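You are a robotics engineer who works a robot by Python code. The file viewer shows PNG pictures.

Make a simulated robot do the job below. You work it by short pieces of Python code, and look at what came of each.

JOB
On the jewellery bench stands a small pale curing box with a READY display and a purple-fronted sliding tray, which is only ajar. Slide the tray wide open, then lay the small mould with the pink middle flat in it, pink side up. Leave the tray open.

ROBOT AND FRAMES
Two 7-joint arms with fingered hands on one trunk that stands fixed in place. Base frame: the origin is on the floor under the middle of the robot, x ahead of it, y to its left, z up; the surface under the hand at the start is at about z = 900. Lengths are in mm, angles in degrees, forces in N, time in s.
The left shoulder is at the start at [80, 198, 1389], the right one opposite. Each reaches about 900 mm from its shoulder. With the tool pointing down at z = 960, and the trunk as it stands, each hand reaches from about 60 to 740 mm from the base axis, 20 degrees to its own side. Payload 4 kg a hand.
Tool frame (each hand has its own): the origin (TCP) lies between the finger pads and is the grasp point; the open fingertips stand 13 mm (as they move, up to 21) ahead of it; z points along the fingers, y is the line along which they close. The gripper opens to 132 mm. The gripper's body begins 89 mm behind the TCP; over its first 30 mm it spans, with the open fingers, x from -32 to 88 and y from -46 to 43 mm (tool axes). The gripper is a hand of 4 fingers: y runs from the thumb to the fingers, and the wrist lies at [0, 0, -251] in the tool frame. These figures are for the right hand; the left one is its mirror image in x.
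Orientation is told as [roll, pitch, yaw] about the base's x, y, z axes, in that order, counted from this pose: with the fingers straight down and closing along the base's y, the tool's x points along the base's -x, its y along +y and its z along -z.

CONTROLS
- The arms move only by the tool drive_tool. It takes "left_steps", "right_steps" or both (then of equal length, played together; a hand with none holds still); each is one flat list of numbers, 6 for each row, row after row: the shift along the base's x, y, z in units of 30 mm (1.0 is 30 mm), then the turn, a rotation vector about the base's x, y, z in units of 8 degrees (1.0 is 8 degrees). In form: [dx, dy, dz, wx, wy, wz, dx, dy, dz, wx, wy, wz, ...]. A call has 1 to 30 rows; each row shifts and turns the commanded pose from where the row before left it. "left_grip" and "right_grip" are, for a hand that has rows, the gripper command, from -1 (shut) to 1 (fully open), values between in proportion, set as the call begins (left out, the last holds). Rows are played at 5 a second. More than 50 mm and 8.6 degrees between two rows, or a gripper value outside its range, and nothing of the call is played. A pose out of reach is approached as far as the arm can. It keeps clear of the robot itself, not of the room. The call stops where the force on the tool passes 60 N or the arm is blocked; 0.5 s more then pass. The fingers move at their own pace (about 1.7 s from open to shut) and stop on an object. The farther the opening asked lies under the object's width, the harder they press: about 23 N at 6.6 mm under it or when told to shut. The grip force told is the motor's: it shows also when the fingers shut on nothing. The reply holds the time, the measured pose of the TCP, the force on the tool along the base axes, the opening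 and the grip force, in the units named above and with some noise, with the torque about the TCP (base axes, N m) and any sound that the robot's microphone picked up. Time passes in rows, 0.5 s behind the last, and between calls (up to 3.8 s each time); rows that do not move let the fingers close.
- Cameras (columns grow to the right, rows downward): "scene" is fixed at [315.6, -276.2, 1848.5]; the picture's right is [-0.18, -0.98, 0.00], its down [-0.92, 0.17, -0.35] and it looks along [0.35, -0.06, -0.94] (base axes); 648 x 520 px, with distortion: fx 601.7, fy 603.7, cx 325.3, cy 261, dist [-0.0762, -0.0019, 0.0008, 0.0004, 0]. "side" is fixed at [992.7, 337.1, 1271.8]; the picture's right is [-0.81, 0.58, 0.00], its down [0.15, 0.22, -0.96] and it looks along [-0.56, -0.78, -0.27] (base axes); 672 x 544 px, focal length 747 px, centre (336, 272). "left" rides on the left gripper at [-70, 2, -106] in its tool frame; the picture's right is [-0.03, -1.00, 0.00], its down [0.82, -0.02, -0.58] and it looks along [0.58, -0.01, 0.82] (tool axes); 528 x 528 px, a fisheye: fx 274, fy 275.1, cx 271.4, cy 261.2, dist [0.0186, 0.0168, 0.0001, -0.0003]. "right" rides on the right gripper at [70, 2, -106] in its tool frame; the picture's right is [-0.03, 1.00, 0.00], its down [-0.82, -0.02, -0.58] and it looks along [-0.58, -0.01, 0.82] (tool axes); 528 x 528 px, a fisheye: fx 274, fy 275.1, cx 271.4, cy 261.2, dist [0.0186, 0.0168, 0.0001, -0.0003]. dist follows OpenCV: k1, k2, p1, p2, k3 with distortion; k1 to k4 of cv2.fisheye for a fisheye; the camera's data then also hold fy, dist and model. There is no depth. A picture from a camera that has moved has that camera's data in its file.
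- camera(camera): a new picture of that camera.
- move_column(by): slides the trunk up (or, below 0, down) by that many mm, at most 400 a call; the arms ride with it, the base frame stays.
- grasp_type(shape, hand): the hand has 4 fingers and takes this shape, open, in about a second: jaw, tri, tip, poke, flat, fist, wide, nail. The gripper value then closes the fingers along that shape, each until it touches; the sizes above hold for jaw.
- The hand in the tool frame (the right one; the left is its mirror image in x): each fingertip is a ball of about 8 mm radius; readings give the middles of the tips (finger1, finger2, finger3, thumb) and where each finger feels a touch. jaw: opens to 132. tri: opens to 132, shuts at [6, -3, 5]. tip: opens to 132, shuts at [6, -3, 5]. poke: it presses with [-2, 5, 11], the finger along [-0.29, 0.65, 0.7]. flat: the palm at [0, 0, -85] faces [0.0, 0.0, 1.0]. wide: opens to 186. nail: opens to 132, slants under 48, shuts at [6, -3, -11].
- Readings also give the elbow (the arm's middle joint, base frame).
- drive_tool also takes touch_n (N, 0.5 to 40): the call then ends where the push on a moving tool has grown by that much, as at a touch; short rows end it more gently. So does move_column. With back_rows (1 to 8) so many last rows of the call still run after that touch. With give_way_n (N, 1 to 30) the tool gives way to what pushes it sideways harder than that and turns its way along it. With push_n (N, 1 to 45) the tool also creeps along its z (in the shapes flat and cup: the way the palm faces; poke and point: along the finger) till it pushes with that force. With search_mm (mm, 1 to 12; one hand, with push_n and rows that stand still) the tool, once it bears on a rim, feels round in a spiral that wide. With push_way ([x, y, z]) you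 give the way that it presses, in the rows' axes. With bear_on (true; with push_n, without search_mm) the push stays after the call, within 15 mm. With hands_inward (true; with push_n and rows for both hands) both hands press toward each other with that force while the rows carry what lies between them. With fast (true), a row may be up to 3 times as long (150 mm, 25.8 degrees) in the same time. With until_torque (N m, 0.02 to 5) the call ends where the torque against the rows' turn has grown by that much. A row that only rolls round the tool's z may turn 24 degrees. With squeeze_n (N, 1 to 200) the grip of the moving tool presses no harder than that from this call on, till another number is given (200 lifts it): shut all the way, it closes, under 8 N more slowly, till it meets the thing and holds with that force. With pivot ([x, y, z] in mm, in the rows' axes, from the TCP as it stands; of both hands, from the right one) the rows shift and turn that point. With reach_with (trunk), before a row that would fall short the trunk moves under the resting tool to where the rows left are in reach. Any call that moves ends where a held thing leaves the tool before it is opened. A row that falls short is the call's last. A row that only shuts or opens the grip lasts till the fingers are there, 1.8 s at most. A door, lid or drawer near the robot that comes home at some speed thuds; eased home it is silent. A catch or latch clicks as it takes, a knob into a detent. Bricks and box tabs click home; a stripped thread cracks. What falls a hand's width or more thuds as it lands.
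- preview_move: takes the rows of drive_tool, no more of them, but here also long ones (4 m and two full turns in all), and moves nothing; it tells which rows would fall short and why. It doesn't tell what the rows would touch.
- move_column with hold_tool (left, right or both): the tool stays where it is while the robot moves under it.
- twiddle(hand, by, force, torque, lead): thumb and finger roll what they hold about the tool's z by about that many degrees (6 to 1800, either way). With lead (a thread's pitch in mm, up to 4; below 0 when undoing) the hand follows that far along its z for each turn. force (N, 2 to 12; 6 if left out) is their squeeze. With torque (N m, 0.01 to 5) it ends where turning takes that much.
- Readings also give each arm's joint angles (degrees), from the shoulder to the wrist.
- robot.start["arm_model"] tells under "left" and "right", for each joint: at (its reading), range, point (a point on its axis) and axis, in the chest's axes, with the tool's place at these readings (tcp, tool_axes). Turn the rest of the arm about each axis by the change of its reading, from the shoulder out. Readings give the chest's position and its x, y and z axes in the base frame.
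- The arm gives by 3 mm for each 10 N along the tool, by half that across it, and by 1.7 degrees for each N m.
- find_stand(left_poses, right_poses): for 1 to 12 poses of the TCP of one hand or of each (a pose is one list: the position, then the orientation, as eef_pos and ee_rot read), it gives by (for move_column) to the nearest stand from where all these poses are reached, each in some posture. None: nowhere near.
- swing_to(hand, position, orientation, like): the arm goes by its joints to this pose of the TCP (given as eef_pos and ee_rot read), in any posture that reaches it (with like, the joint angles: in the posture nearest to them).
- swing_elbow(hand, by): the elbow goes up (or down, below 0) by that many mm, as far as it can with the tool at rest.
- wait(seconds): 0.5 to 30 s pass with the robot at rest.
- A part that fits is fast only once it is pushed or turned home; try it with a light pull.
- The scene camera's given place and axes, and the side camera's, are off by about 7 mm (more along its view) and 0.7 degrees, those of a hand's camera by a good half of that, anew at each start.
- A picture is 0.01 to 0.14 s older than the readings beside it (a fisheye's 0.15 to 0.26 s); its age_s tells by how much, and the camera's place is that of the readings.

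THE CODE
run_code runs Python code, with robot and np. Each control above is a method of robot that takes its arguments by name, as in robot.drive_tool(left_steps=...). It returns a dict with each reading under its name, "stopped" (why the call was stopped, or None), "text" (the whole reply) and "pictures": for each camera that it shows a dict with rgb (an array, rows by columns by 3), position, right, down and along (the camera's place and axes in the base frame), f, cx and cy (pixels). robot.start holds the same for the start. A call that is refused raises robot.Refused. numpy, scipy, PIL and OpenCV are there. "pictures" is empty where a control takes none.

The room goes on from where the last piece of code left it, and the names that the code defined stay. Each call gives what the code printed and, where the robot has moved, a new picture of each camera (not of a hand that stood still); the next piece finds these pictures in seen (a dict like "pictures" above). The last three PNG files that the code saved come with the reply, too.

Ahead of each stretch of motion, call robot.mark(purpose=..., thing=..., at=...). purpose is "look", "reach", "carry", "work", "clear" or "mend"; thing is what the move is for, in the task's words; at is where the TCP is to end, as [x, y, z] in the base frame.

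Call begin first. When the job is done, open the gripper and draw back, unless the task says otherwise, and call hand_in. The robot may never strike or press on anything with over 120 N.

Request:
begin()

```text
The code runs in /workdir/runs/start0.
clock: 0.0
left_eef_pos: [635.7, -32.3, 1132.8]
left_ee_rot: [0.0, 0.0, -0.1]
left_wrist_force: [-1.1, -0.2, 0.0]
left_moment: [0.0, 0.01, 0.0]
left_gripper_width: 132.0
left_gripper_force: 0.1
left_shape: jaw
left_fingertips: [[-18.2, 74.3, 4.8], [18.0, 74.2, 4.6], [18.0, -73.5, 5.1], [-18.1, -73.3, 5.2]]
left_joint angles: [-22.5, 56.8, 14.1, 47.0, 106.8, 162.8, -140.7]
left_elbow: [367.3, 79.8, 1274.2]
right_eef_pos: [330.1, -441.7, 1055.7]
right_ee_rot: [0.1, -0.1, 0.0]
right_wrist_force: [-0.8, -0.1, 0.9]
right_moment: [0.03, 0.01, -0.02]
right_gripper_width: 131.9
right_gripper_force: 0.0
right_shape: jaw
right_fingertips: [[18.3, 74.0, 5.4], [-17.9, 74.1, 4.4], [-18.1, -74.0, 5.0], [18.7, -74.0, 5.0]]
right_joint angles: [44.5, -37.5, 95.4, 60.3, 105.9, 163.9, -28.7]
right_elbow: [122.5, -237.8, 1197.0]
trunk travel left (down, up): [-798.0, 42.0]
chest position: [3.9, -2.3, 1387.5]
chest axes: [[1.0, 0.0, -0.0024], [0.0, 1.0, 0.0013], [0.0024, -0.0013, 1.0]]
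at 0 s; pictures: scene, right, left, side
```

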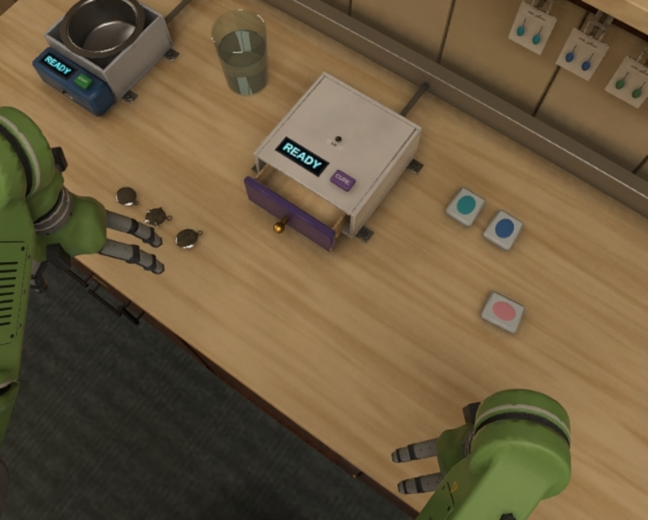

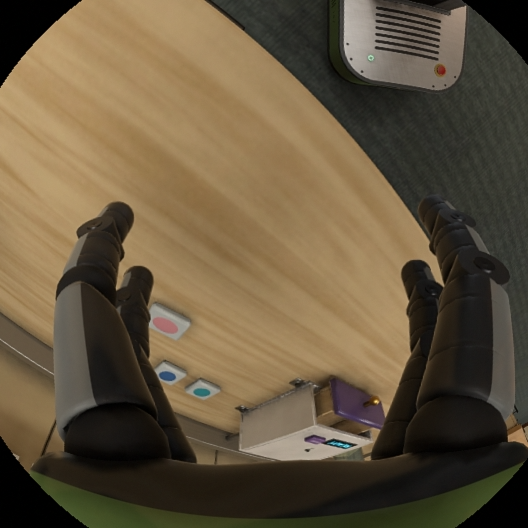

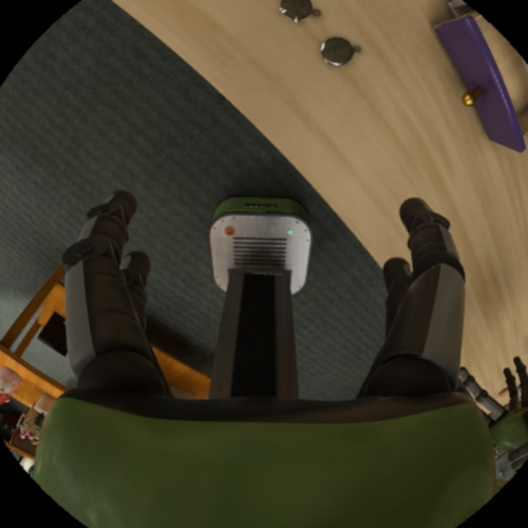

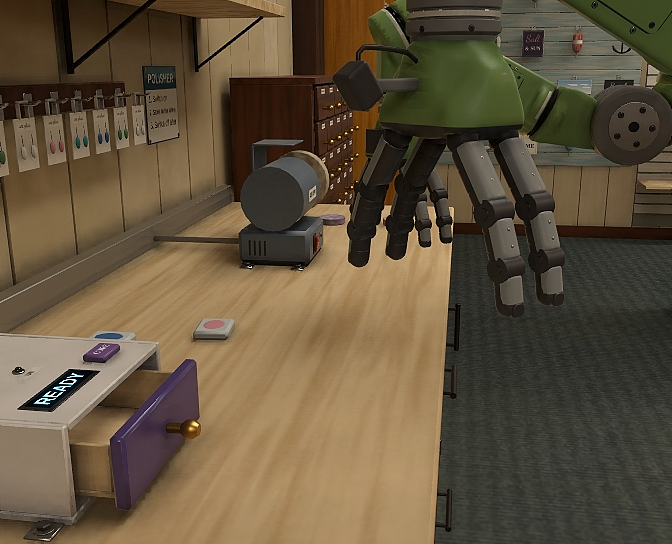

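```python
import numpy as np, cv2
from PIL import Image
S=robot.start
print(S.keys())
for k,p in S['pictures'].items():
    print(k,{a:(np.round(b,4).tolist() if a!='rgb' and not isinstance(b,str) else (b.shape if a=='rgb' else b)) for a,b in p.items()})
print(S['arm_model'])
def crop(p,box,sc,name):
    im=Image.fromarray(np.asarray(p['rgb']).astype(np.uint8)).crop(box)
    im=im.resize((im.width*sc,im.height*sc),Image.BICUBIC); im.save(name)
P=S['pictures']
crop(P['scene'],(230,60,450,270),5,'a.png')
crop(P['side'],(0,290,260,544),4,'b.png')
crop(P['scene'],(430,170,550,350),6,'c.png')
```

```text
dict_keys(['stopped', 'text', 'clock', 'left_eef_pos', 'left_ee_rot', 'left_wrist_force', 'left_moment', 'left_gripper_width', 'left_gripper_force', 'left_shape', 'left_fingertips', 'left_joint angles', 'left_elbow', 'right_eef_pos', 'right_ee_rot', 'right_wrist_force', 'right_moment', 'right_gripper_width', 'right_gripper_force', 'right_shape', 'right_fingertips', 'right_joint angles', 'right_elbow', 'trunk travel left (down, up)', 'chest position', 'chest axes', 'pictures', 'arm_model'])
scene {'position': [315.6, -276.2, 1848.5], 'right': [-0.178, -0.984, 0.0], 'down': [-0.9209, 0.1666, -0.3525], 'along': [0.3469, -0.0628, -0.9358], 'f': 601.7, 'cx': 325.3, 'cy': 261.0, 'fy': 603.7, 'dist': [-0.0762, -0.0019, 0.0008, 0.0004, 0.0], 'model': 'radial', 'age_s': 0.126, 'rgb': (520, 648, 3)}
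right {'position': [259.6, -441.5, 1161.8], 'right': [0.0263, 0.9997, -0.0005], 'down': [0.8158, -0.0212, 0.5779], 'along': [0.5778, -0.0156, -0.816], 'f': 274.0, 'cx': 271.4, 'cy': 261.2, 'fy': 275.1, 'dist': [0.0186, 0.0168, 0.0001, -0.0003], 'model': 'fisheye', 'age_s': 0.254, 'rgb': (528, 528, 3)}
left {'position': [705.0, -30.7, 1240.8], 'right': [0.0246, -0.9997, -0.0003], 'down': [-0.8171, -0.0202, 0.5761], 'along': [-0.5759, -0.0139, -0.8174], 'f': 274.0, 'cx': 271.4, 'cy': 261.2, 'fy': 275.1, 'dist': [0.0186, 0.0168, 0.0001, -0.0003], 'model': 'fisheye', 'age_s': 0.189, 'rgb': (528, 528, 3)}
side {'position': [992.7, 337.1, 1271.8], 'right': [-0.8134, 0.5817, 0.0], 'down': [0.1547, 0.2164, -0.964], 'along': [-0.5607, -0.7841, -0.266], 'f': 747.3, 'cx': 336.0, 'cy': 272.0, 'age_s': 0.102, 'rgb': (544, 672, 3)}
{'left': {'at': [-22.47, 56.83, 14.09, 46.98, 106.78, 162.84, -140.74], 'range': [[-107.0, 107.0], [-66.0, 124.0], [-26.0, 95.0], [2.0, 147.0], [-164.0, 164.0], [-164.0, 164.0], [-172.0, 172.0]], 'point': [[76.4, 199.4, 100.1], [76.6, 199.3, 0.1], [206.7, 145.4, -91.4], [364.3, 80.2, -111.8], [459.6, 40.8, -97.7], [628.8, -29.2, -0.1], [629.1, -29.3, -70.1]], 'axis': [[-0.0024, 0.0013, 1.0], [-0.3822, -0.9241, 0.0002], [-0.3822, -0.9241, 0.0002], [-0.3822, -0.9241, 0.0002], [-0.8156, 0.3372, -0.4702], [-0.6725, 0.5489, 0.4964], [-0.0041, 0.0018, 1.0]], 'slides': [False, False, False, False, False, False, False], 'tcp': [629.9, -29.6, -251.5], 'tool_axes': [[-1.0, -0.0001, -0.0041], [-0.0001, 1.0, -0.0018], [0.0041, -0.0018, -1.0]]}, 'right': {'at': [44.49, -37.49, 95.35, 60.32, 105.86, 163.88, -28.66], 'range': [[-107.0, 107.0], [-66.0, 124.0], [-26.0, 95.0], [2.0, 147.0], [-164.0, 164.0], [-164.0, 164.0], [-172.0, 172.0]], 'point': [[76.4, -195.7, 100.6],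 [76.6, -195.8, 0.6], [4.0, -124.3, -132.9], [119.3, -237.5, -191.4], [192.8, -309.7, -176.7], [323.0, -437.8, -78.3], [323.3, -437.9, -148.3]], 'axis': [[0.0024, -0.0013, -1.0], [-0.7008, -0.7133, -0.0008], [-0.7008, -0.7133, -0.0008], [-0.7008, -0.7133, -0.0008], [0.6276, -0.6172, 0.4745], [0.7622, -0.4165, -0.4956], [0.0047, -0.0023, -1.0]], 'slides': [False, False, False, False, False, False, False], 'tcp': [324.2, -438.4, -329.6], 'tool_axes': [[-1.0, 0.0, -0.0047], [0.0, 1.0, -0.0023], [0.0047, -0.0023, -1.0]]}}
at 0 s; pictures: a.png, b.png, c.png
```

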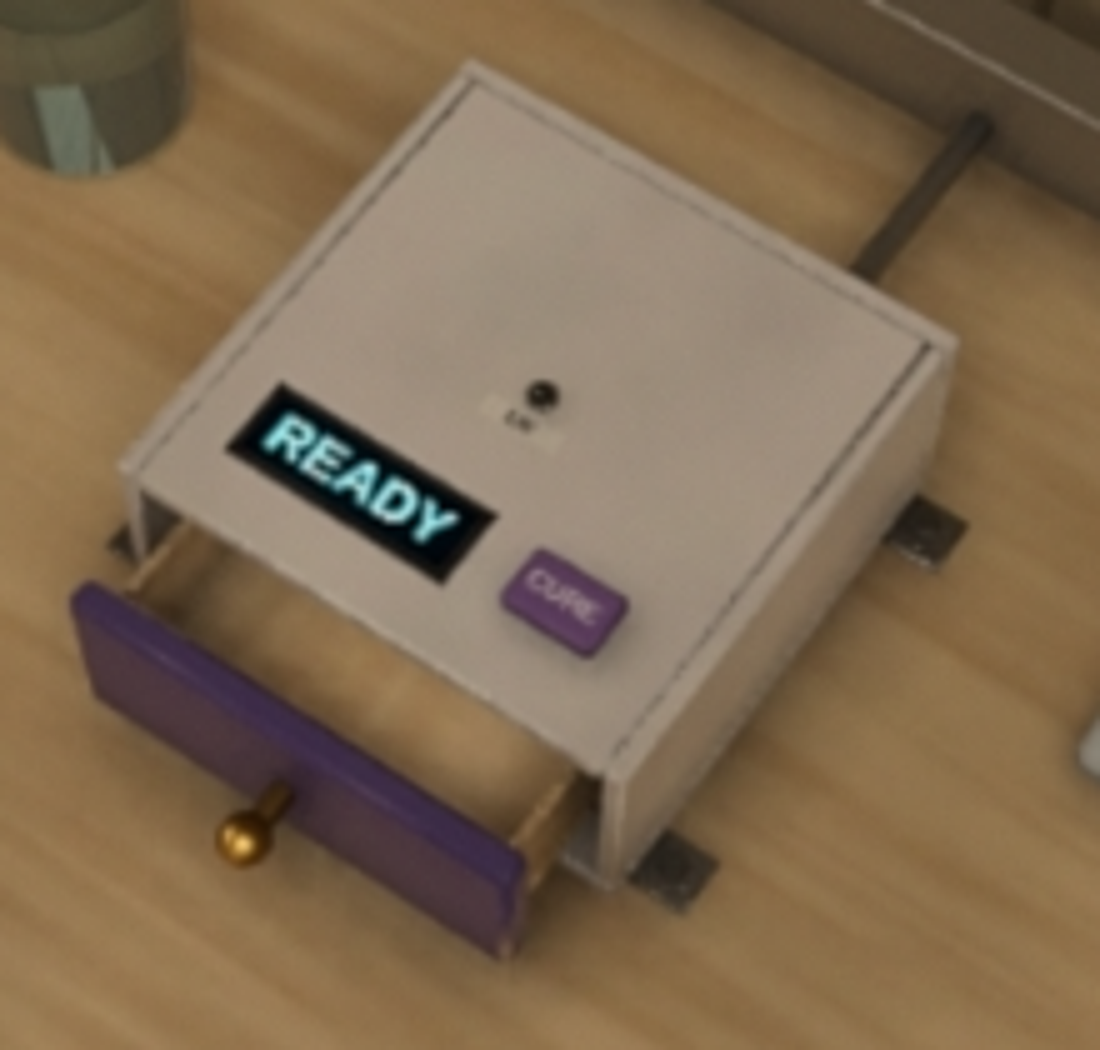

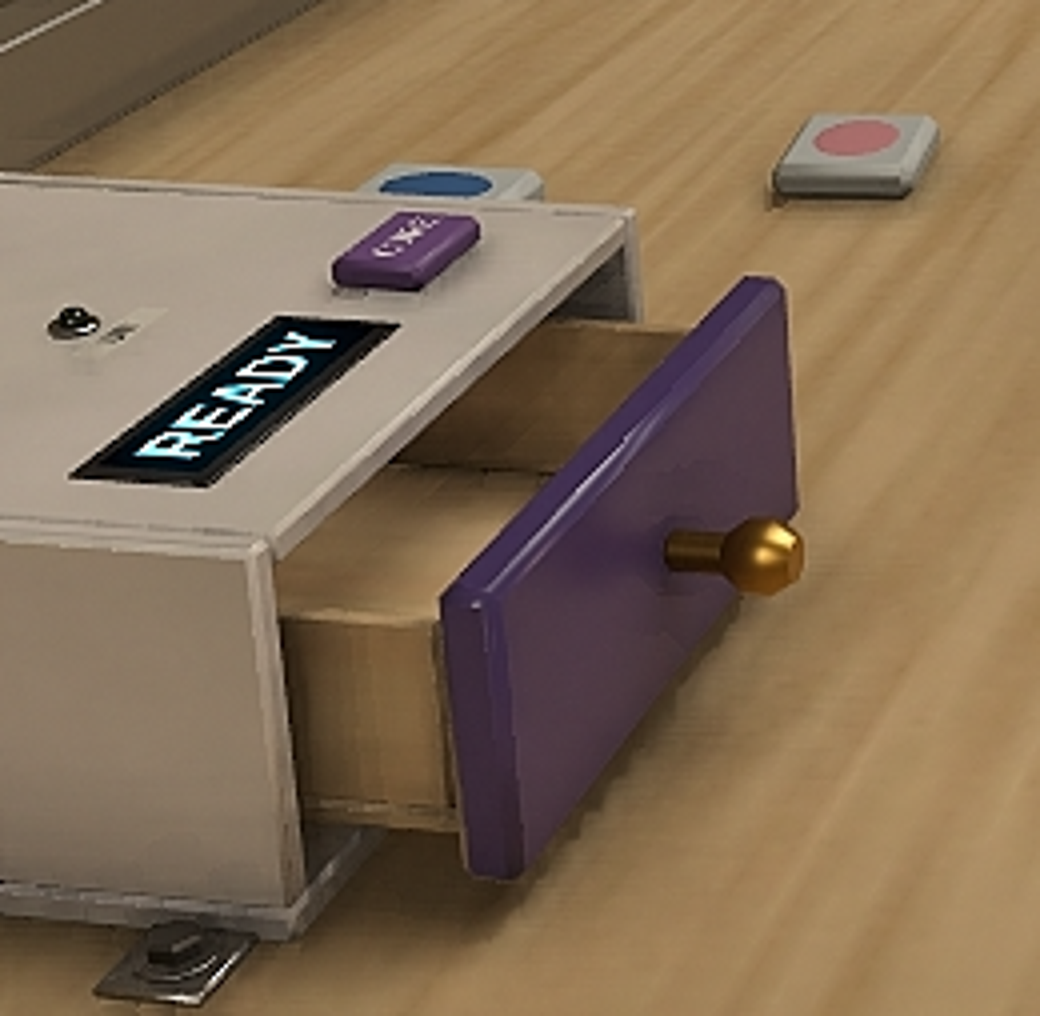

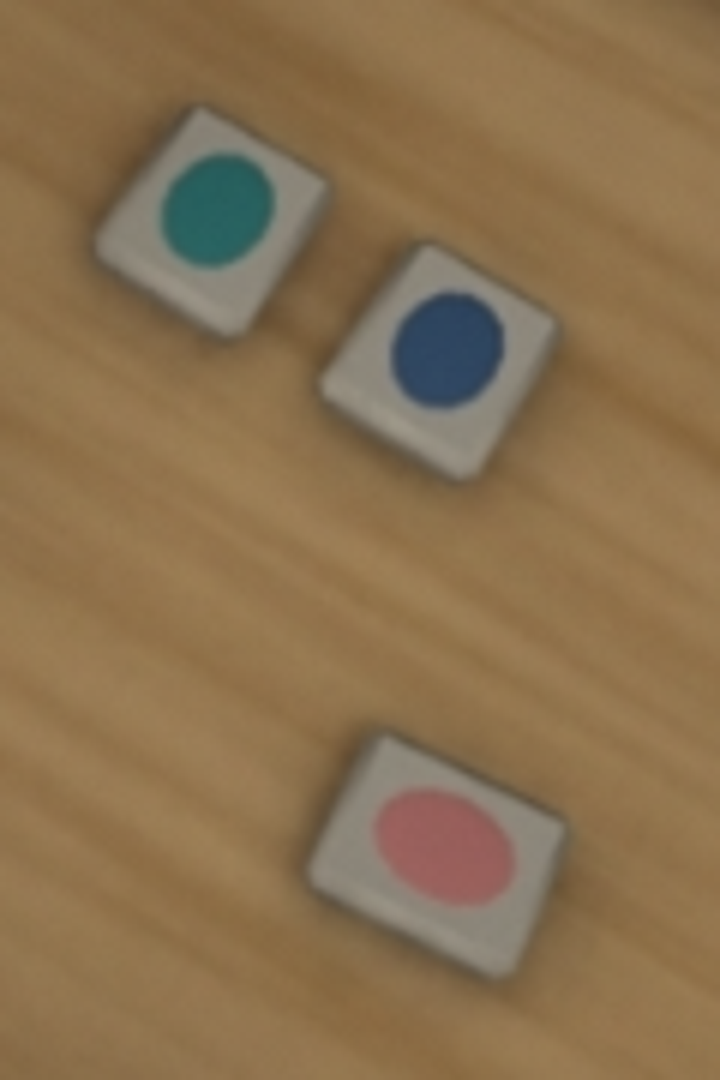

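```python
def KD(p):
    K=np.array([[p['f'],0,p['cx']],[0,p.get('fy',p['f']),p['cy']],[0,0,1.]])
    return K,np.array(p.get('dist',[0,0,0,0,0]),float),p.get('model','pin')
def Rm(p): return np.array([p['right'],p['down'],p['along']],float)
def ray(p,u,v):
    K,D,m=KD(p)
    pt=np.array([[[u,v]]],float)
    n=(cv2.fisheye.undistortPoints(pt,K,D[:4]) if m=='fisheye' else cv2.undistortPoints(pt,K,D))[0,0]
    d=Rm(p).T@np.array([n[0],n[1],1]); return np.array(p['position'],float),d/np.linalg.norm(d)
def proj(p,X):
    K,D,m=KD(p)
    Xc=(np.atleast_2d(X)-np.array(p['position']))@Rm(p).T
    if m=='fisheye':
        r=np.hypot(Xc[:,0],Xc[:,1]); th=np.arctan2(r,Xc[:,2]); td=th*(1+D[0]*th**2+D[1]*th**4+D[2]*th**6+D[3]*th**8)
        return np.c_[K[0,0]*td*Xc[:,0]/r+K[0,2],K[1,1]*td*Xc[:,1]/r+K[1,2]]
    return cv2.projectPoints(Xc.reshape(-1,1,3),np.zeros(3),np.zeros(3),K,D)[0].reshape(-1,2)
def tri(*rays):
    A=np.zeros((3,3));b=np.zeros(3)
    for o,d in rays:
        M=np.eye(3)-np.outer(d,d);A+=M;b+=M@o
    X=np.linalg.solve(A,b)
    return X,[float(np.linalg.norm(np.cross(X-o,d))) for o,d in rays]
def onz(p,u,v,z):
    o,d=ray(p,u,v); return o+d*(z-o[2])/d[2]
def un(box,sc,U,V): return box[0]+(U+.5)/sc-.5, box[1]+(V+.5)/sc-.5
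np.set_printoptions(precision=1,suppress=True)
A=lambda U,V:ray(P['scene'],*un((230,60),5,U,V))
B=lambda U,V:ray(P['side'],*un((0,290),4,U,V))
C=lambda U,V:ray(P['scene'],*un((430,170),6,U,V))
print('knob',tri(A(244,838),B(763,556)))
print('box top front-left',tri(A(122,466),B(262,545)))
print('box top front-right',tri(A(617,780),B(632,210)))
print('front top left',tri(A(82,590),B(465,595)))
print('front top right',tri(A(520,862),B(765,280)))
print('lamp',tri(A(541,394),B(73,320)))
print('pink',tri(C(444,847),B(856,137)))
print('blue',tri(C(447,350),B(436,185)))
print('ready',tri(A(280,383),B(70,477)),tri(A(497,515),B(275,317)),tri(A(444,584),B(402,324)),tri(A(226,447),B(210,487)))
crop(P['right'],(130,280,410,480),4,'a.png')
crop(P['left'],(400,0,528,170),6,'b.png')
```

```text
knob (array([ 727.2, -272.2,  936.5]), [1.0899352428535451, 1.0899352428536397])
box top front-left (array([ 846.5, -252.6,  982.9]), [1.1321734751580212, 1.1321734751581043])
box top front-right (array([ 706.2, -392.2,  982.5]), [2.113724793258859, 2.113724793259174])
front top left (array([ 811.2, -233. ,  968.8]), [1.5113137193786979, 1.5113137193788533])
front top right (array([ 686.9, -356.7,  970.3]), [0.2678136768439557, 0.26781367684393814])
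lamp (array([ 849.1, -394.5,  984.5]), [2.3568209285465755, 2.356820928546279])
pink (array([ 531.1, -613.5,  903.9]), [3.1279510435808806, 3.127951043581241])
blue (array([ 673.9, -656.1,  902.9]), [2.928375144334292, 2.9283751443343164])
ready (array([ 870.2, -309.4,  982.1]), [2.1493434626750325, 2.1493434626753216]) (array([ 807.3, -372. ,  982.8]), [2.3581691710520443, 2.3581691710519594]) (array([ 784. , -350. ,  983.2]), [1.4296909565128637, 1.4296909565126803]) (array([ 847.5, -287.5,  982.5]), [1.0155908222846188, 1.0155908222844754])
at 0 s; pictures: a.png, b.png
```

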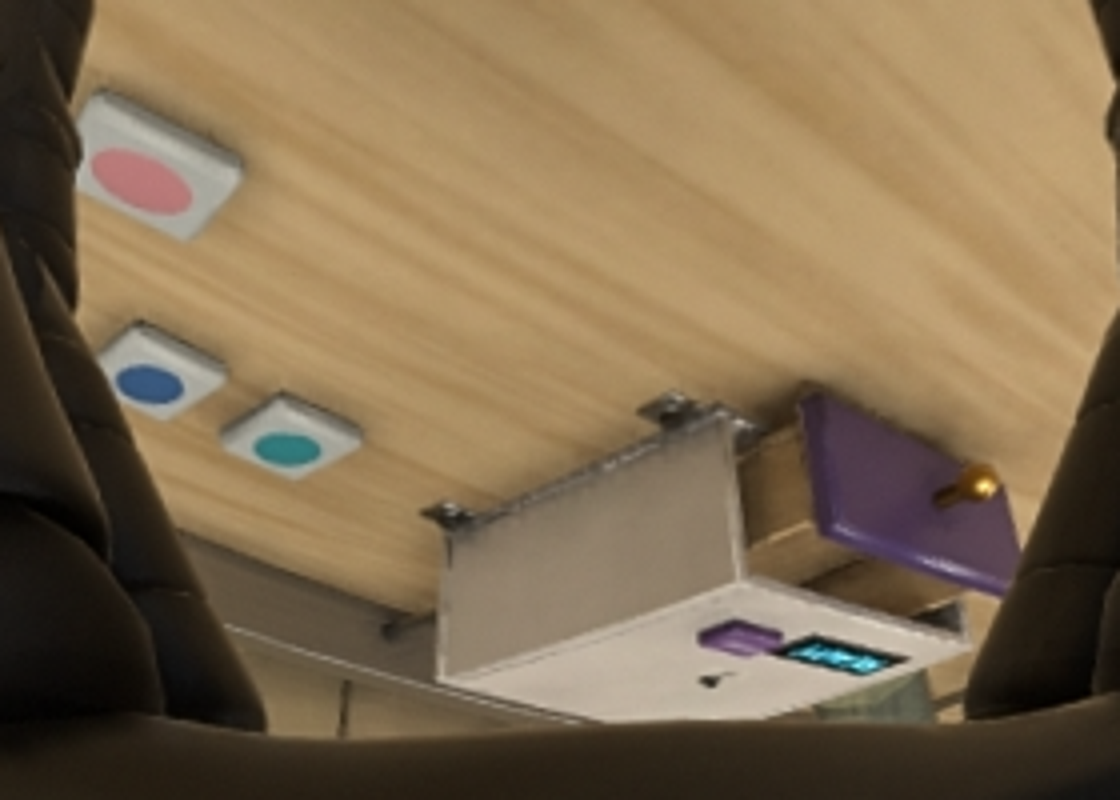

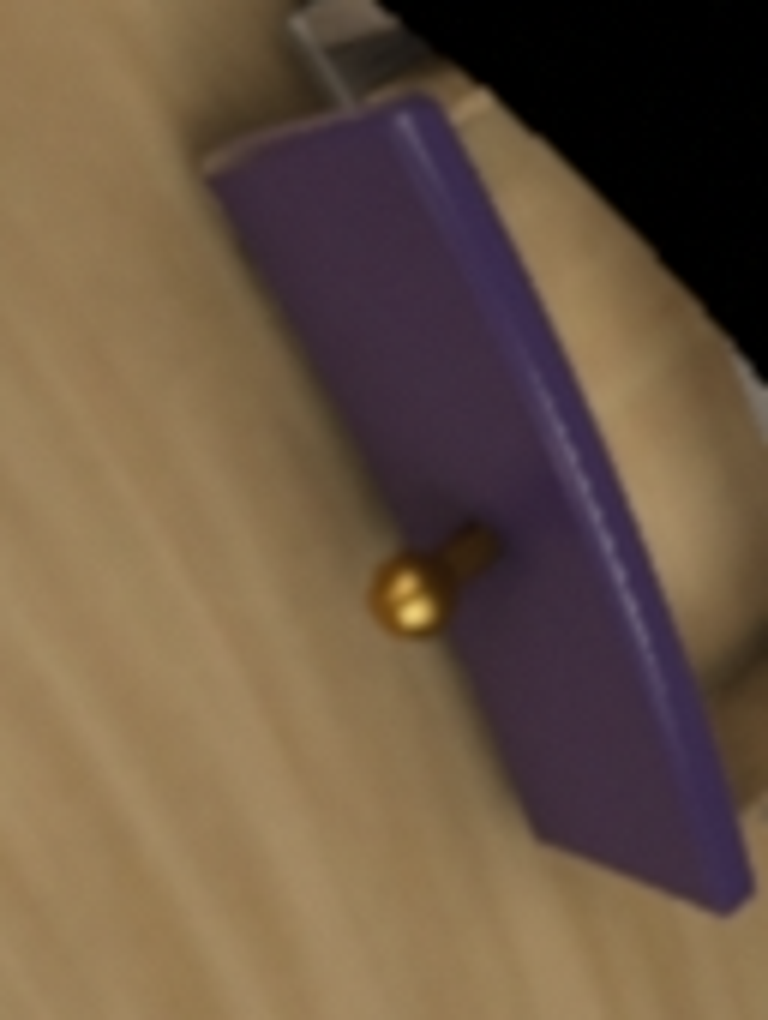

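```python
Rr=lambda U,V:ray(P['right'],*un((130,280),4,U,V))
L=lambda U,V:ray(P['left'],*un((400,0),6,U,V))
print('knob',tri(A(244,838),B(763,556),Rr(980,482),L(412,594)))
print('knob hands',tri(Rr(980,482),L(412,594)))
print('pink',tri(C(444,847),B(856,137),Rr(141,181)), tri(C(444,847),Rr(141,181)),tri(B(856,137),Rr(141,181)))
print('blue',tri(C(447,350),B(436,185),Rr(149,385)))
print('lamp',tri(A(541,394),B(73,320),Rr(711,682)))
ps=P['scene']
for nm,uv in dict(fl=(122,466),fr=(617,780),br=(957,342),bl=(470,62)).items(): print(nm,onz(ps,*un((230,60),5,*uv),983))
for uv in [(381,730),(570,822),(513,970),(312,868)]: print('mould',onz(ps,*un((430,170),6,*uv),908))
for uv in [(80,258),(145,312),(360,472),(415,510)]: print('edge',onz(ps,*uv,897))
print('box bottom',tri(A(610,888),Rr(722,408)), onz(P['side'],*un((0,290),4,293,937),897))
print('stem root',tri(A(283,793),B(668,551),L(488,541),Rr(940,500)))
print('front bottom right',tri(A(503,958),B(797,510),L(540,838),Rr(812,393)))
print('front bottom left',tri(A(97,695),B(520,878),L(210,180)))
print('side wall top right',tri(A(520,850),B(685,335)))
# knob size
k=np.array([727,-272,936.5]); print('knob dia',82/4/747.3*((k-P['side']['position'])@P['side']['along']))
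```

```text
knob (array([ 729.5, -265.4,  941.5]), [8.074894513447184, 1.817246879961643, 6.42695617504081, 4.793487802218821])
knob hands (array([ 732. , -260. ,  944.7]), [2.500715577544532, 2.5007155775445473])
pink (array([ 535.3, -605.1,  911.9]), [9.332805710970602, 4.34399069652196, 7.7691769500841685]) (array([ 523.6, -596.8,  930.7]), [5.072557487385687, 5.072557487385644]) (array([ 541.7, -601. ,  912.5]), [2.122187956674352, 2.122187956674015])
blue (array([ 676.4, -646.5,  912.1]), [9.584835282493533, 5.018596820604162, 8.260684738200252])
lamp (array([ 848.5, -388. ,  991.7]), [7.3524452990764555, 4.9310897860120635, 7.0566038776059035])
fl [ 845.2 -252.1  983. ]
fr [ 704.  -391.1  983. ]
br [ 843.  -535.7  983. ]
bl [ 985.5 -394.4  983. ]
mould [ 562.8 -602.1  908. ]
mould [ 528.  -646.3  908. ]
mould [ 491.1 -619.   908. ]
mould [ 528.4 -572.8  908. ]
edge [748.8  73.3 897. ]
edge [633.2 -31.3 897. ]
edge [ 326.2 -331.2  897. ]
edge [ 258.3 -400.8  897. ]
box bottom (array([ 694. , -387.3,  917.1]), [2.528574943925727, 2.5285749439257823]) [ 851.8 -243.9  897. ]
stem root (array([ 745.1, -281.5,  941.1]), [8.442455006820577, 3.144833733961186, 3.9502952726256924, 6.774449615304793])
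front bottom right (array([ 685.9, -345.7,  908.2]), [7.38512160122581, 0.9252998410618587, 5.317565912212606, 6.7909294291450575])
front bottom left (array([ 807.9, -227.3,  901. ]), [2.583260006183616, 2.033928651546515, 3.404225950395406])
side wall top right (array([ 702.8, -361.8,  954.7]), [5.201233748211431, 5.2012337482114654])
knob dia 19.634876957045364
at 0 s; pictures: none, as the robot has not moved
```

```python
from scipy.spatial.transform import Rotation as Rot
R0=np.diag([-1.,1,-1])
def Rtool(rpy): return Rot.from_euler('xyz',rpy,degrees=True).as_matrix()@R0
def rpy_of(R): return Rot.from_matrix(R@R0.T).as_euler('xyz',degrees=True)
def tips(r,h): return np.array(r[h+'_eef_pos'])+np.array(r[h+'_fingertips'])@Rtool(r[h+'_ee_rot']).T
def over(p,box,sc,pts,rad=None):
    im=np.array(Image.fromarray(np.asarray(p['rgb']).astype(np.uint8)).crop(box).resize(((box[2]-box[0])*sc,(box[3]-box[1])*sc),Image.BICUBIC))
    im=(255*(im/255.)**0.65).astype(np.uint8)
    for i,X in enumerate(pts):
        u,v=proj(p,X)[0]; U=(u-box[0]+.5)*sc-.5; V=(v-box[1]+.5)*sc-.5
        if abs(U)>5000 or abs(V)>5000: continue
        r=3 if rad is None else rad*p['f']/np.linalg.norm(X-np.array(p['position']))*sc
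        cv2.circle(im,(int(round(U)),int(round(V))),int(round(r)),(255,0,0),1,cv2.LINE_AA); cv2.circle(im,(int(round(U)),int(round(V))),1,(255,255,0),-1)
    return im
def hcat(*ims):
    H=max(i.shape[0] for i in ims); return np.hstack([np.pad(i,((0,H-i.shape[0]),(0,6),(0,0))) for i in ims])
def sv(im,n): Image.fromarray(im).save(n)
TL,TR=tips(S,'left'),tips(S,'right')
sv(hcat(over(P['scene'],(110,210,180,290),8,TL,8),over(P['scene'],(380,430,450,510),8,TR,8)),'a.png')
sv(over(P['side'],(335,200,580,330),5,np.vstack([TL,TR]),8),'b.png')
sv(np.vstack([over(P['right'],(60,170,480,320),3,TR,8),over(P['left'],(60,170,480,320),3,TL,8)]),'c.png')
print(proj(P['scene'],TL),proj(P['scene'],TR),proj(P['side'],TL),proj(P['side'],TR),proj(P['right'],TR),proj(P['left'],TL),sep='\n')
```

```text
[[ 39.6 257.5]
 [ 39.8 283.4]
 [153.1 264.5]
 [150.9 238.9]]
[[397.2 475.5]
 [391.2 446.3]
 [502.1 424.2]
 [509.7 453. ]]
[[504.8 308.4]
 [543.5 297.8]
 [395.6 253.2]
 [359.7 260. ]]
[[444.2 238.6]
 [424.  241.4]
 [355.3 223.3]
 [375.1 220.4]]
[[424.7 213.4]
 [408.8 273.5]
 [143.5 278.4]
 [123.9 219.6]]
[[121.2 210.5]
 [137.4 270. ]
 [400.5 275.1]
 [419.1 217.4]]
at 0 s; pictures: a.png, b.png, c.png
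```

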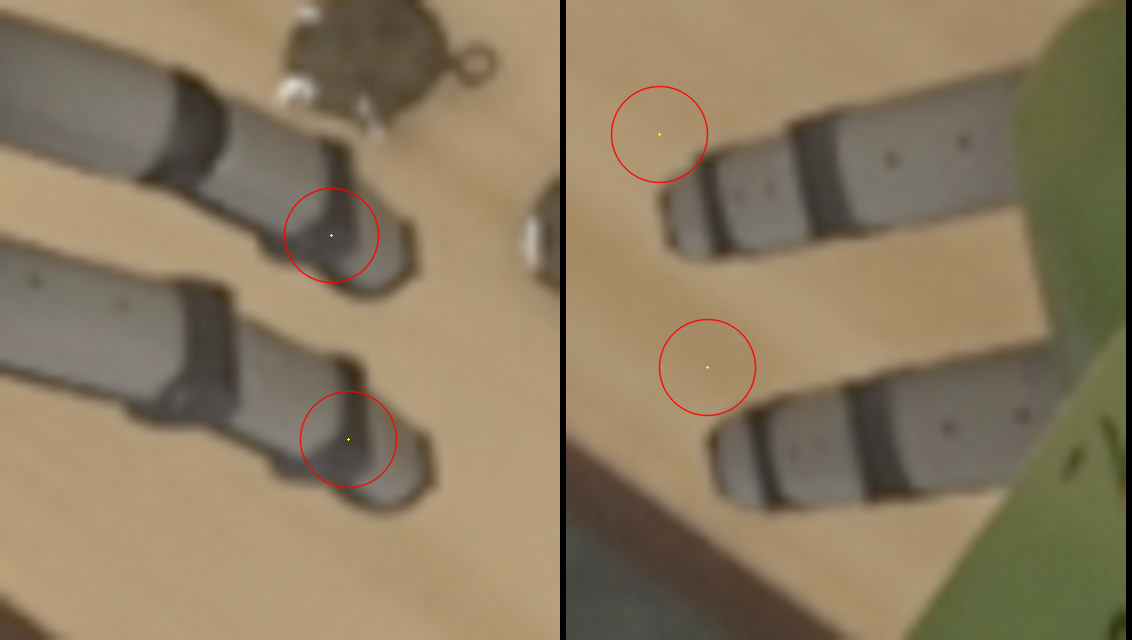

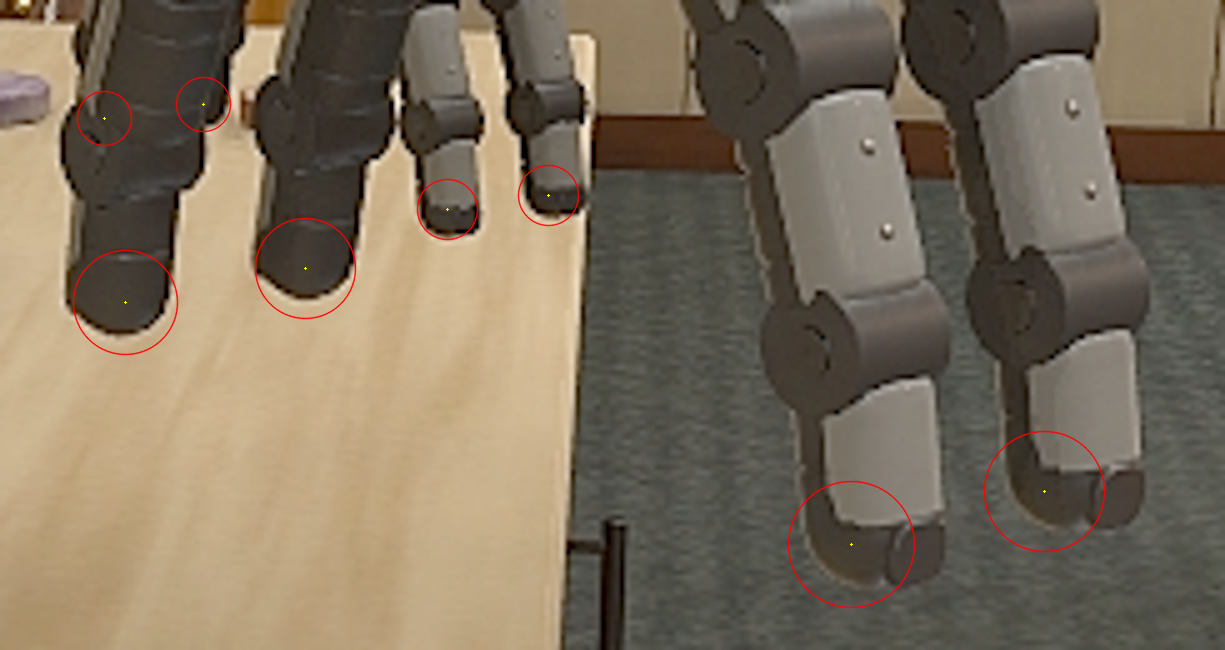

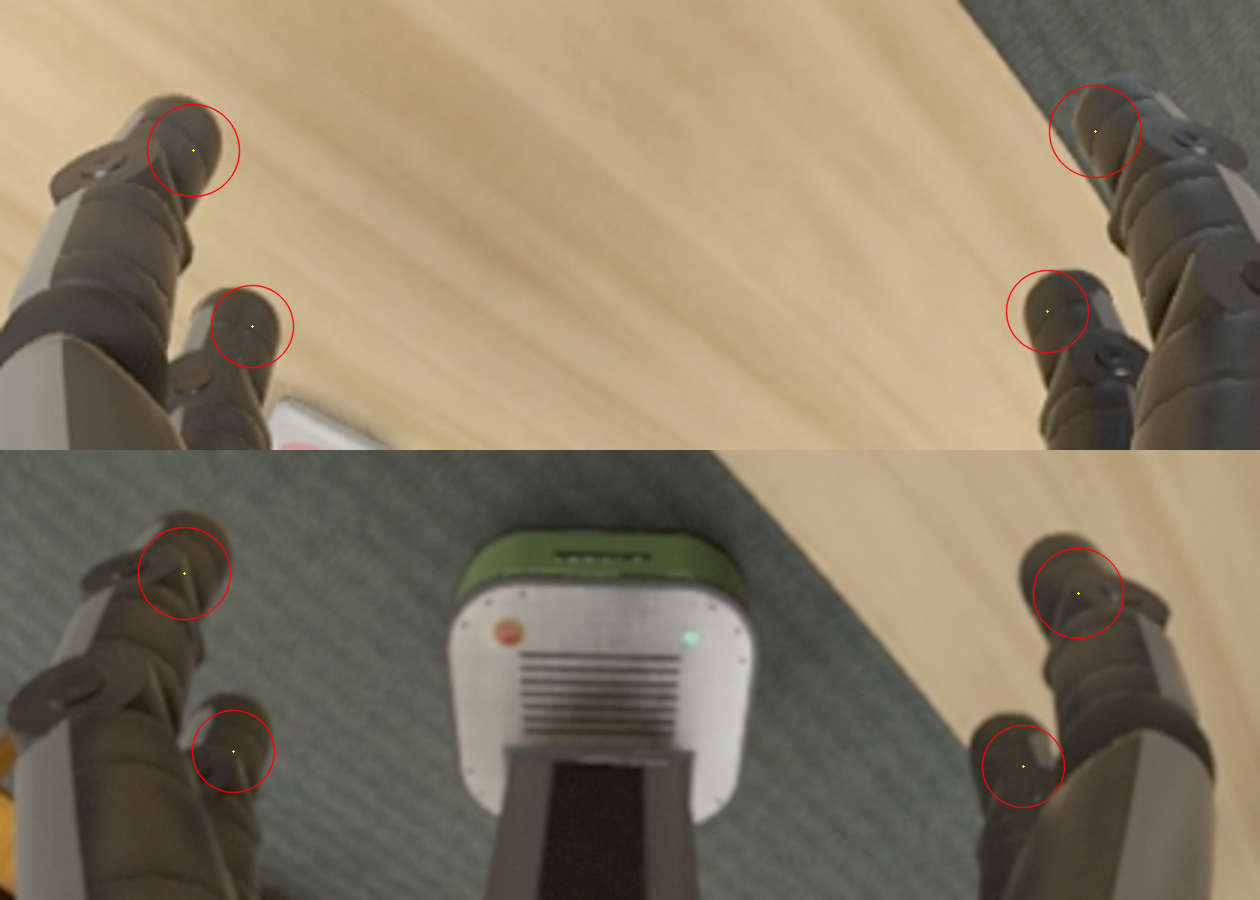

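```python
from scipy.optimize import least_squares
CAMS=['scene','side','left','right']
def corr(p,c):
    q=dict(p); R=Rm(p)
    U,_,Vt=np.linalg.svd(R); R=U@Vt
    q['position']=np.array(p['position'])+R.T@c[:3]
    R2=Rot.from_rotvec(np.radians(c[3:])).as_matrix()@R
    q['right'],q['down'],q['along']=R2; return q
OBS=[] # (cam, picture, name or xyz, uv, sigma)
def ob(cam,p,X,uv,s=1.0): OBS.append((cam,p,X,np.array(uv,float),s))
for X,uv in [(TL[3],un((110,210),8,370,252)),(TL[2],un((110,210),8,387,467)),(TR[1],un((380,430),8,143,212)),(TR[0],un((380,430),8,192,461))]: ob('scene',P['scene'],X,uv,1.2)
for X,uv in [(TL[0],(862,522)),(TL[1],(1062,470)),(TL[2],(305,248)),(TL[3],(120,283)),(TR[0],(550,185)),(TR[1],(448,205))]: ob('side',P['side'],X,un((335,200),5,*uv),1.8)
for X,uv in [(TR[3],(177,140)),(TR[2],(238,328)),(TR[0],(1118,120)),(TR[1],(1066,310))]: ob('right',P['right'],X,un((60,170),3,*uv),2)
for X,uv in [(TL[0],(188,106)),(TL[1],(232,283)),(TL[3],(1064,128)),(TL[2],(1012,303))]: ob('left',P['left'],X,un((60,170),3,*uv),2)
a=lambda n,U,V,s=.7:ob('scene',P['scene'],n,un((230,60),5,U,V),s)
b=lambda n,U,V,s=.7:ob('side',P['side'],n,un((0,290),4,U,V),s)
c=lambda n,U,V,s=.7:ob('scene',P['scene'],n,un((430,170),6,U,V),s)
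rr=lambda n,U,V,s=.7:ob('right',P['right'],n,un((130,280),4,U,V),s)
l=lambda n,U,V,s=.7:ob('left',P['left'],n,un((400,0),6,U,V),s)
a('knob',244,838);b('knob',763,556);rr('knob',980,482);l('knob',412,594)
a('root',283,793,1.2);b('root',668,551,1.2);rr('root',940,500,1.2);l('root',488,541,1.2)
c('pink',444,847);b('pink',856,137);rr('pink',141,181)
c('blue',447,350);b('blue',436,185);rr('blue',149,385)
c('teal',218,210);rr('teal',286,449)
a('lamp',541,394);b('lamp',73,320);rr('lamp',711,682)
a('fl',122,466,1);b('fl',262,545,1);rr('fl',968,645,1.2)
a('fr',617,780,1);b('fr',632,210,1);rr('fr',741,578,1)
a('br',957,342,1);rr('br',441,680,1)
a('r1',280,383);b('r1',70,477);a('r2',497,515);b('r2',275,317);a('r3',444,584);b('r3',402,324);a('r4',226,447);b('r4',210,487)
rr('r2',776,655,1);rr('r3',816,636,1);rr('r4',908,659,1);rr('r1',872,677,1)
a('ptl',82,590,1.5);b('ptl',465,595,1.5);l('ptl',420,100,1.5)
a('ptr',520,862,1.5);b('ptr',765,280,1.5);l('ptr',742,900,1.5);rr('ptr',825,535,1.5)
ob('scene',P['scene'],'w1',(186.5,238.5),1);ob('left',P['left'],'w1',(337,51),1)
ob('scene',P['scene'],'w2',(155,216),1);ob('left',P['left'],'w2',(296.5,6),1.5)
CAL={k:np.zeros(6) for k in CAMS}
def BA():
    names=sorted({o[2] for o in OBS if isinstance(o[2],str)})
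    X0=[tri(*[ray(o[1],*o[3]) for o in OBS if isinstance(o[2],str) and o[2]==n])[0] for n in names]
    sig={'scene':[5,5,8,.5,.5,.5],'side':[5,5,8,.5,.5,.5],'left':[2.5,2.5,4,.35,.35,.35],'right':[2.5,2.5,4,.35,.35,.35]}
    def f(x):
        cal={k:x[6*i:6*i+6] for i,k in enumerate(CAMS)}; pts=dict(zip(names,x[24:].reshape(-1,3)))
        r=[cal[k]/sig[k] for k in CAMS]; cache={}
        for cam,p,X,uv,s in OBS:
            if id(p) not in cache: cache[id(p)]=corr(p,cal[cam])
            r.append((proj(cache[id(p)],pts[X] if isinstance(X,str) else X)[0]-uv)/s)
        return np.concatenate(r)
    s=least_squares(f,np.r_[np.zeros(24),np.ravel(X0)],loss='soft_l1',f_scale=1.5)
    for i,k in enumerate(CAMS): CAL[k]=s.x[6*i:6*i+6]; print(k,np.round(CAL[k],2).tolist())
    r=s.fun[24:].reshape(-1,2); print('rms',np.sqrt((r**2).mean()),'worst',[(OBS[i][0],OBS[i][2],r[i]) for i in np.argsort(-np.abs(r).max(1))[:4]])
    return dict(zip(names,s.x[24:].reshape(-1,3)))
PT=BA()
for k,v in PT.items(): print(k,v)
```

```text
scene [-5.17, -1.59, 12.77, -0.38, 0.29, 0.6]
side [0.61, 3.51, 6.48, -0.15, 0.05, -0.36]
left [0.43, 2.77, -2.4, 0.03, -0.26, 0.2]
right [-1.05, 0.87, 6.38, -0.2, -0.25, -0.0]
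rms 0.45558178257505877 worst [('right', 'r2', array([-2.4, -0.3])), ('right', 'r1', array([-1.5, -0.3])), ('scene', array([ 311.8, -367.7, 1050.4]), array([-0.1, -1.3])), ('right', 'fl', array([1.1, 0.7]))]
blue [ 680.9 -638.8  912.8]
br [ 849.9 -521.2  988.8]
fl [ 848.2 -243.3  988.5]
fr [ 711.2 -381.4  987.7]
knob [ 731.7 -262.8  942.7]
lamp [ 851.3 -382.1  991.4]
pink [ 541.1 -598.6  912.4]
ptl [ 814.4 -223.6  975.3]
ptr [ 692.2 -346.2  975.4]
r1 [ 872.  -297.3  989.4]
r2 [ 810.6 -359.1  989.9]
r3 [ 787.3 -338.4  989.5]
r4 [ 849.2 -276.9  988.7]
root [ 747.5 -279.1  942.2]
teal [ 734.7 -586.1  912.1]
w1 [ 757.9 -105.4  899.5]
w2 [806.3 -55.9 905.4]
at 0 s; pictures: none, as the robot has not moved
```

```python
n=np.array([-1,1,0])/np.sqrt(2); w=np.array([1,1,0])/np.sqrt(2); ez=np.array([0,0,1.])
knob=PT['knob'].copy()
def Rk(tilt,yaw=-45): return Rot.from_euler('z',yaw,degrees=True).as_matrix()@Rot.from_euler('y',-tilt,degrees=True).as_matrix()@R0
pose=lambda X,R:[float(v) for v in np.r_[X,rpy_of(R)]]
for t in (30,45,60,70,80):
    R=Rk(t)
    print(t,R[:,2].round(2).tolist(),'left',robot.find_stand(left_poses=[pose(knob,R),pose(knob+150*n,R)]))
for t in (0,20,30,45):
    R=Rk(t)
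    print(t,'right',robot.find_stand(right_poses=[pose(knob,R),pose(knob+150*n,R)]))
for yaw in (-39.5,50.5,-129.5):
    print('mould',yaw,robot.find_stand(right_poses=[pose([541,-599,913],Rk(0,yaw)),pose([541,-599,1010],Rk(0,yaw))]))
for yaw in (-45,45,-135):
    print('tray',yaw,robot.find_stand(right_poses=[pose([705,-236,930],Rk(0,yaw)),pose([705,-236,1020],Rk(0,yaw))]))
pc=corr(P['scene'],CAL['scene'])
M=[onz(pc,*un((430,170),6,*uv),911) for uv in [(381,730),(570,822),(513,970),(312,868)]]
for i in range(4): d=M[(i+1)%4]-M[i]; print(M[i],np.linalg.norm(d),np.degrees(np.arctan2(d[1],d[0])))
```

```text
30 [0.35, -0.35, -0.87] left {'stopped': None, 'text': 'by: None', 'by': None, 'pictures': {}}
45 [0.5, -0.5, -0.71] left {'stopped': None, 'text': 'by: None', 'by': None, 'pictures': {}}
60 [0.61, -0.61, -0.5] left {'stopped': None, 'text': 'by: -300.0', 'by': -300.0, 'pictures': {}}
70 [0.66, -0.66, -0.34] left {'stopped': None, 'text': 'by: -300.0', 'by': -300.0, 'pictures': {}}
80 [0.7, -0.7, -0.17] left {'stopped': None, 'text': 'by: -400.0', 'by': -400.0, 'pictures': {}}
0 right {'stopped': None, 'text': 'by: None', 'by': None, 'pictures': {}}
20 right {'stopped': None, 'text': 'by: -200.0', 'by': -200.0, 'pictures': {}}
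30 right {'stopped': None, 'text': 'by: -100.0', 'by': -100.0, 'pictures': {}}
45 right {'stopped': None, 'text': 'by: -300.0', 'by': -300.0, 'pictures': {}}
mould -39.5 {'stopped': None, 'text': 'by: None', 'by': None, 'pictures': {}}
mould 50.5 {'stopped': None, 'text': 'by: None', 'by': None, 'pictures': {}}
mould -129.5 {'stopped': None, 'text': 'by: None', 'by': None, 'pictures': {}}
tray -45 {'stopped': None, 'text': 'by: None', 'by': None, 'pictures': {}}
tray 45 {'stopped': None, 'text': 'by: None', 'by': None, 'pictures': {}}
tray -135 {'stopped': None, 'text': 'by: None', 'by': None, 'pictures': {}}
[ 576.1 -590.9  911. ] 55.473620126880455 -127.61824446346837
[ 542.2 -634.8  911. ] 45.35299438808464 144.16822127870512
[ 505.5 -608.3  911. ] 58.55354941780351 51.669291045185446
[ 541.8 -562.4  911. ] 44.63380170120676 -39.751630653192315
at 0 s; pictures: scene, side
```

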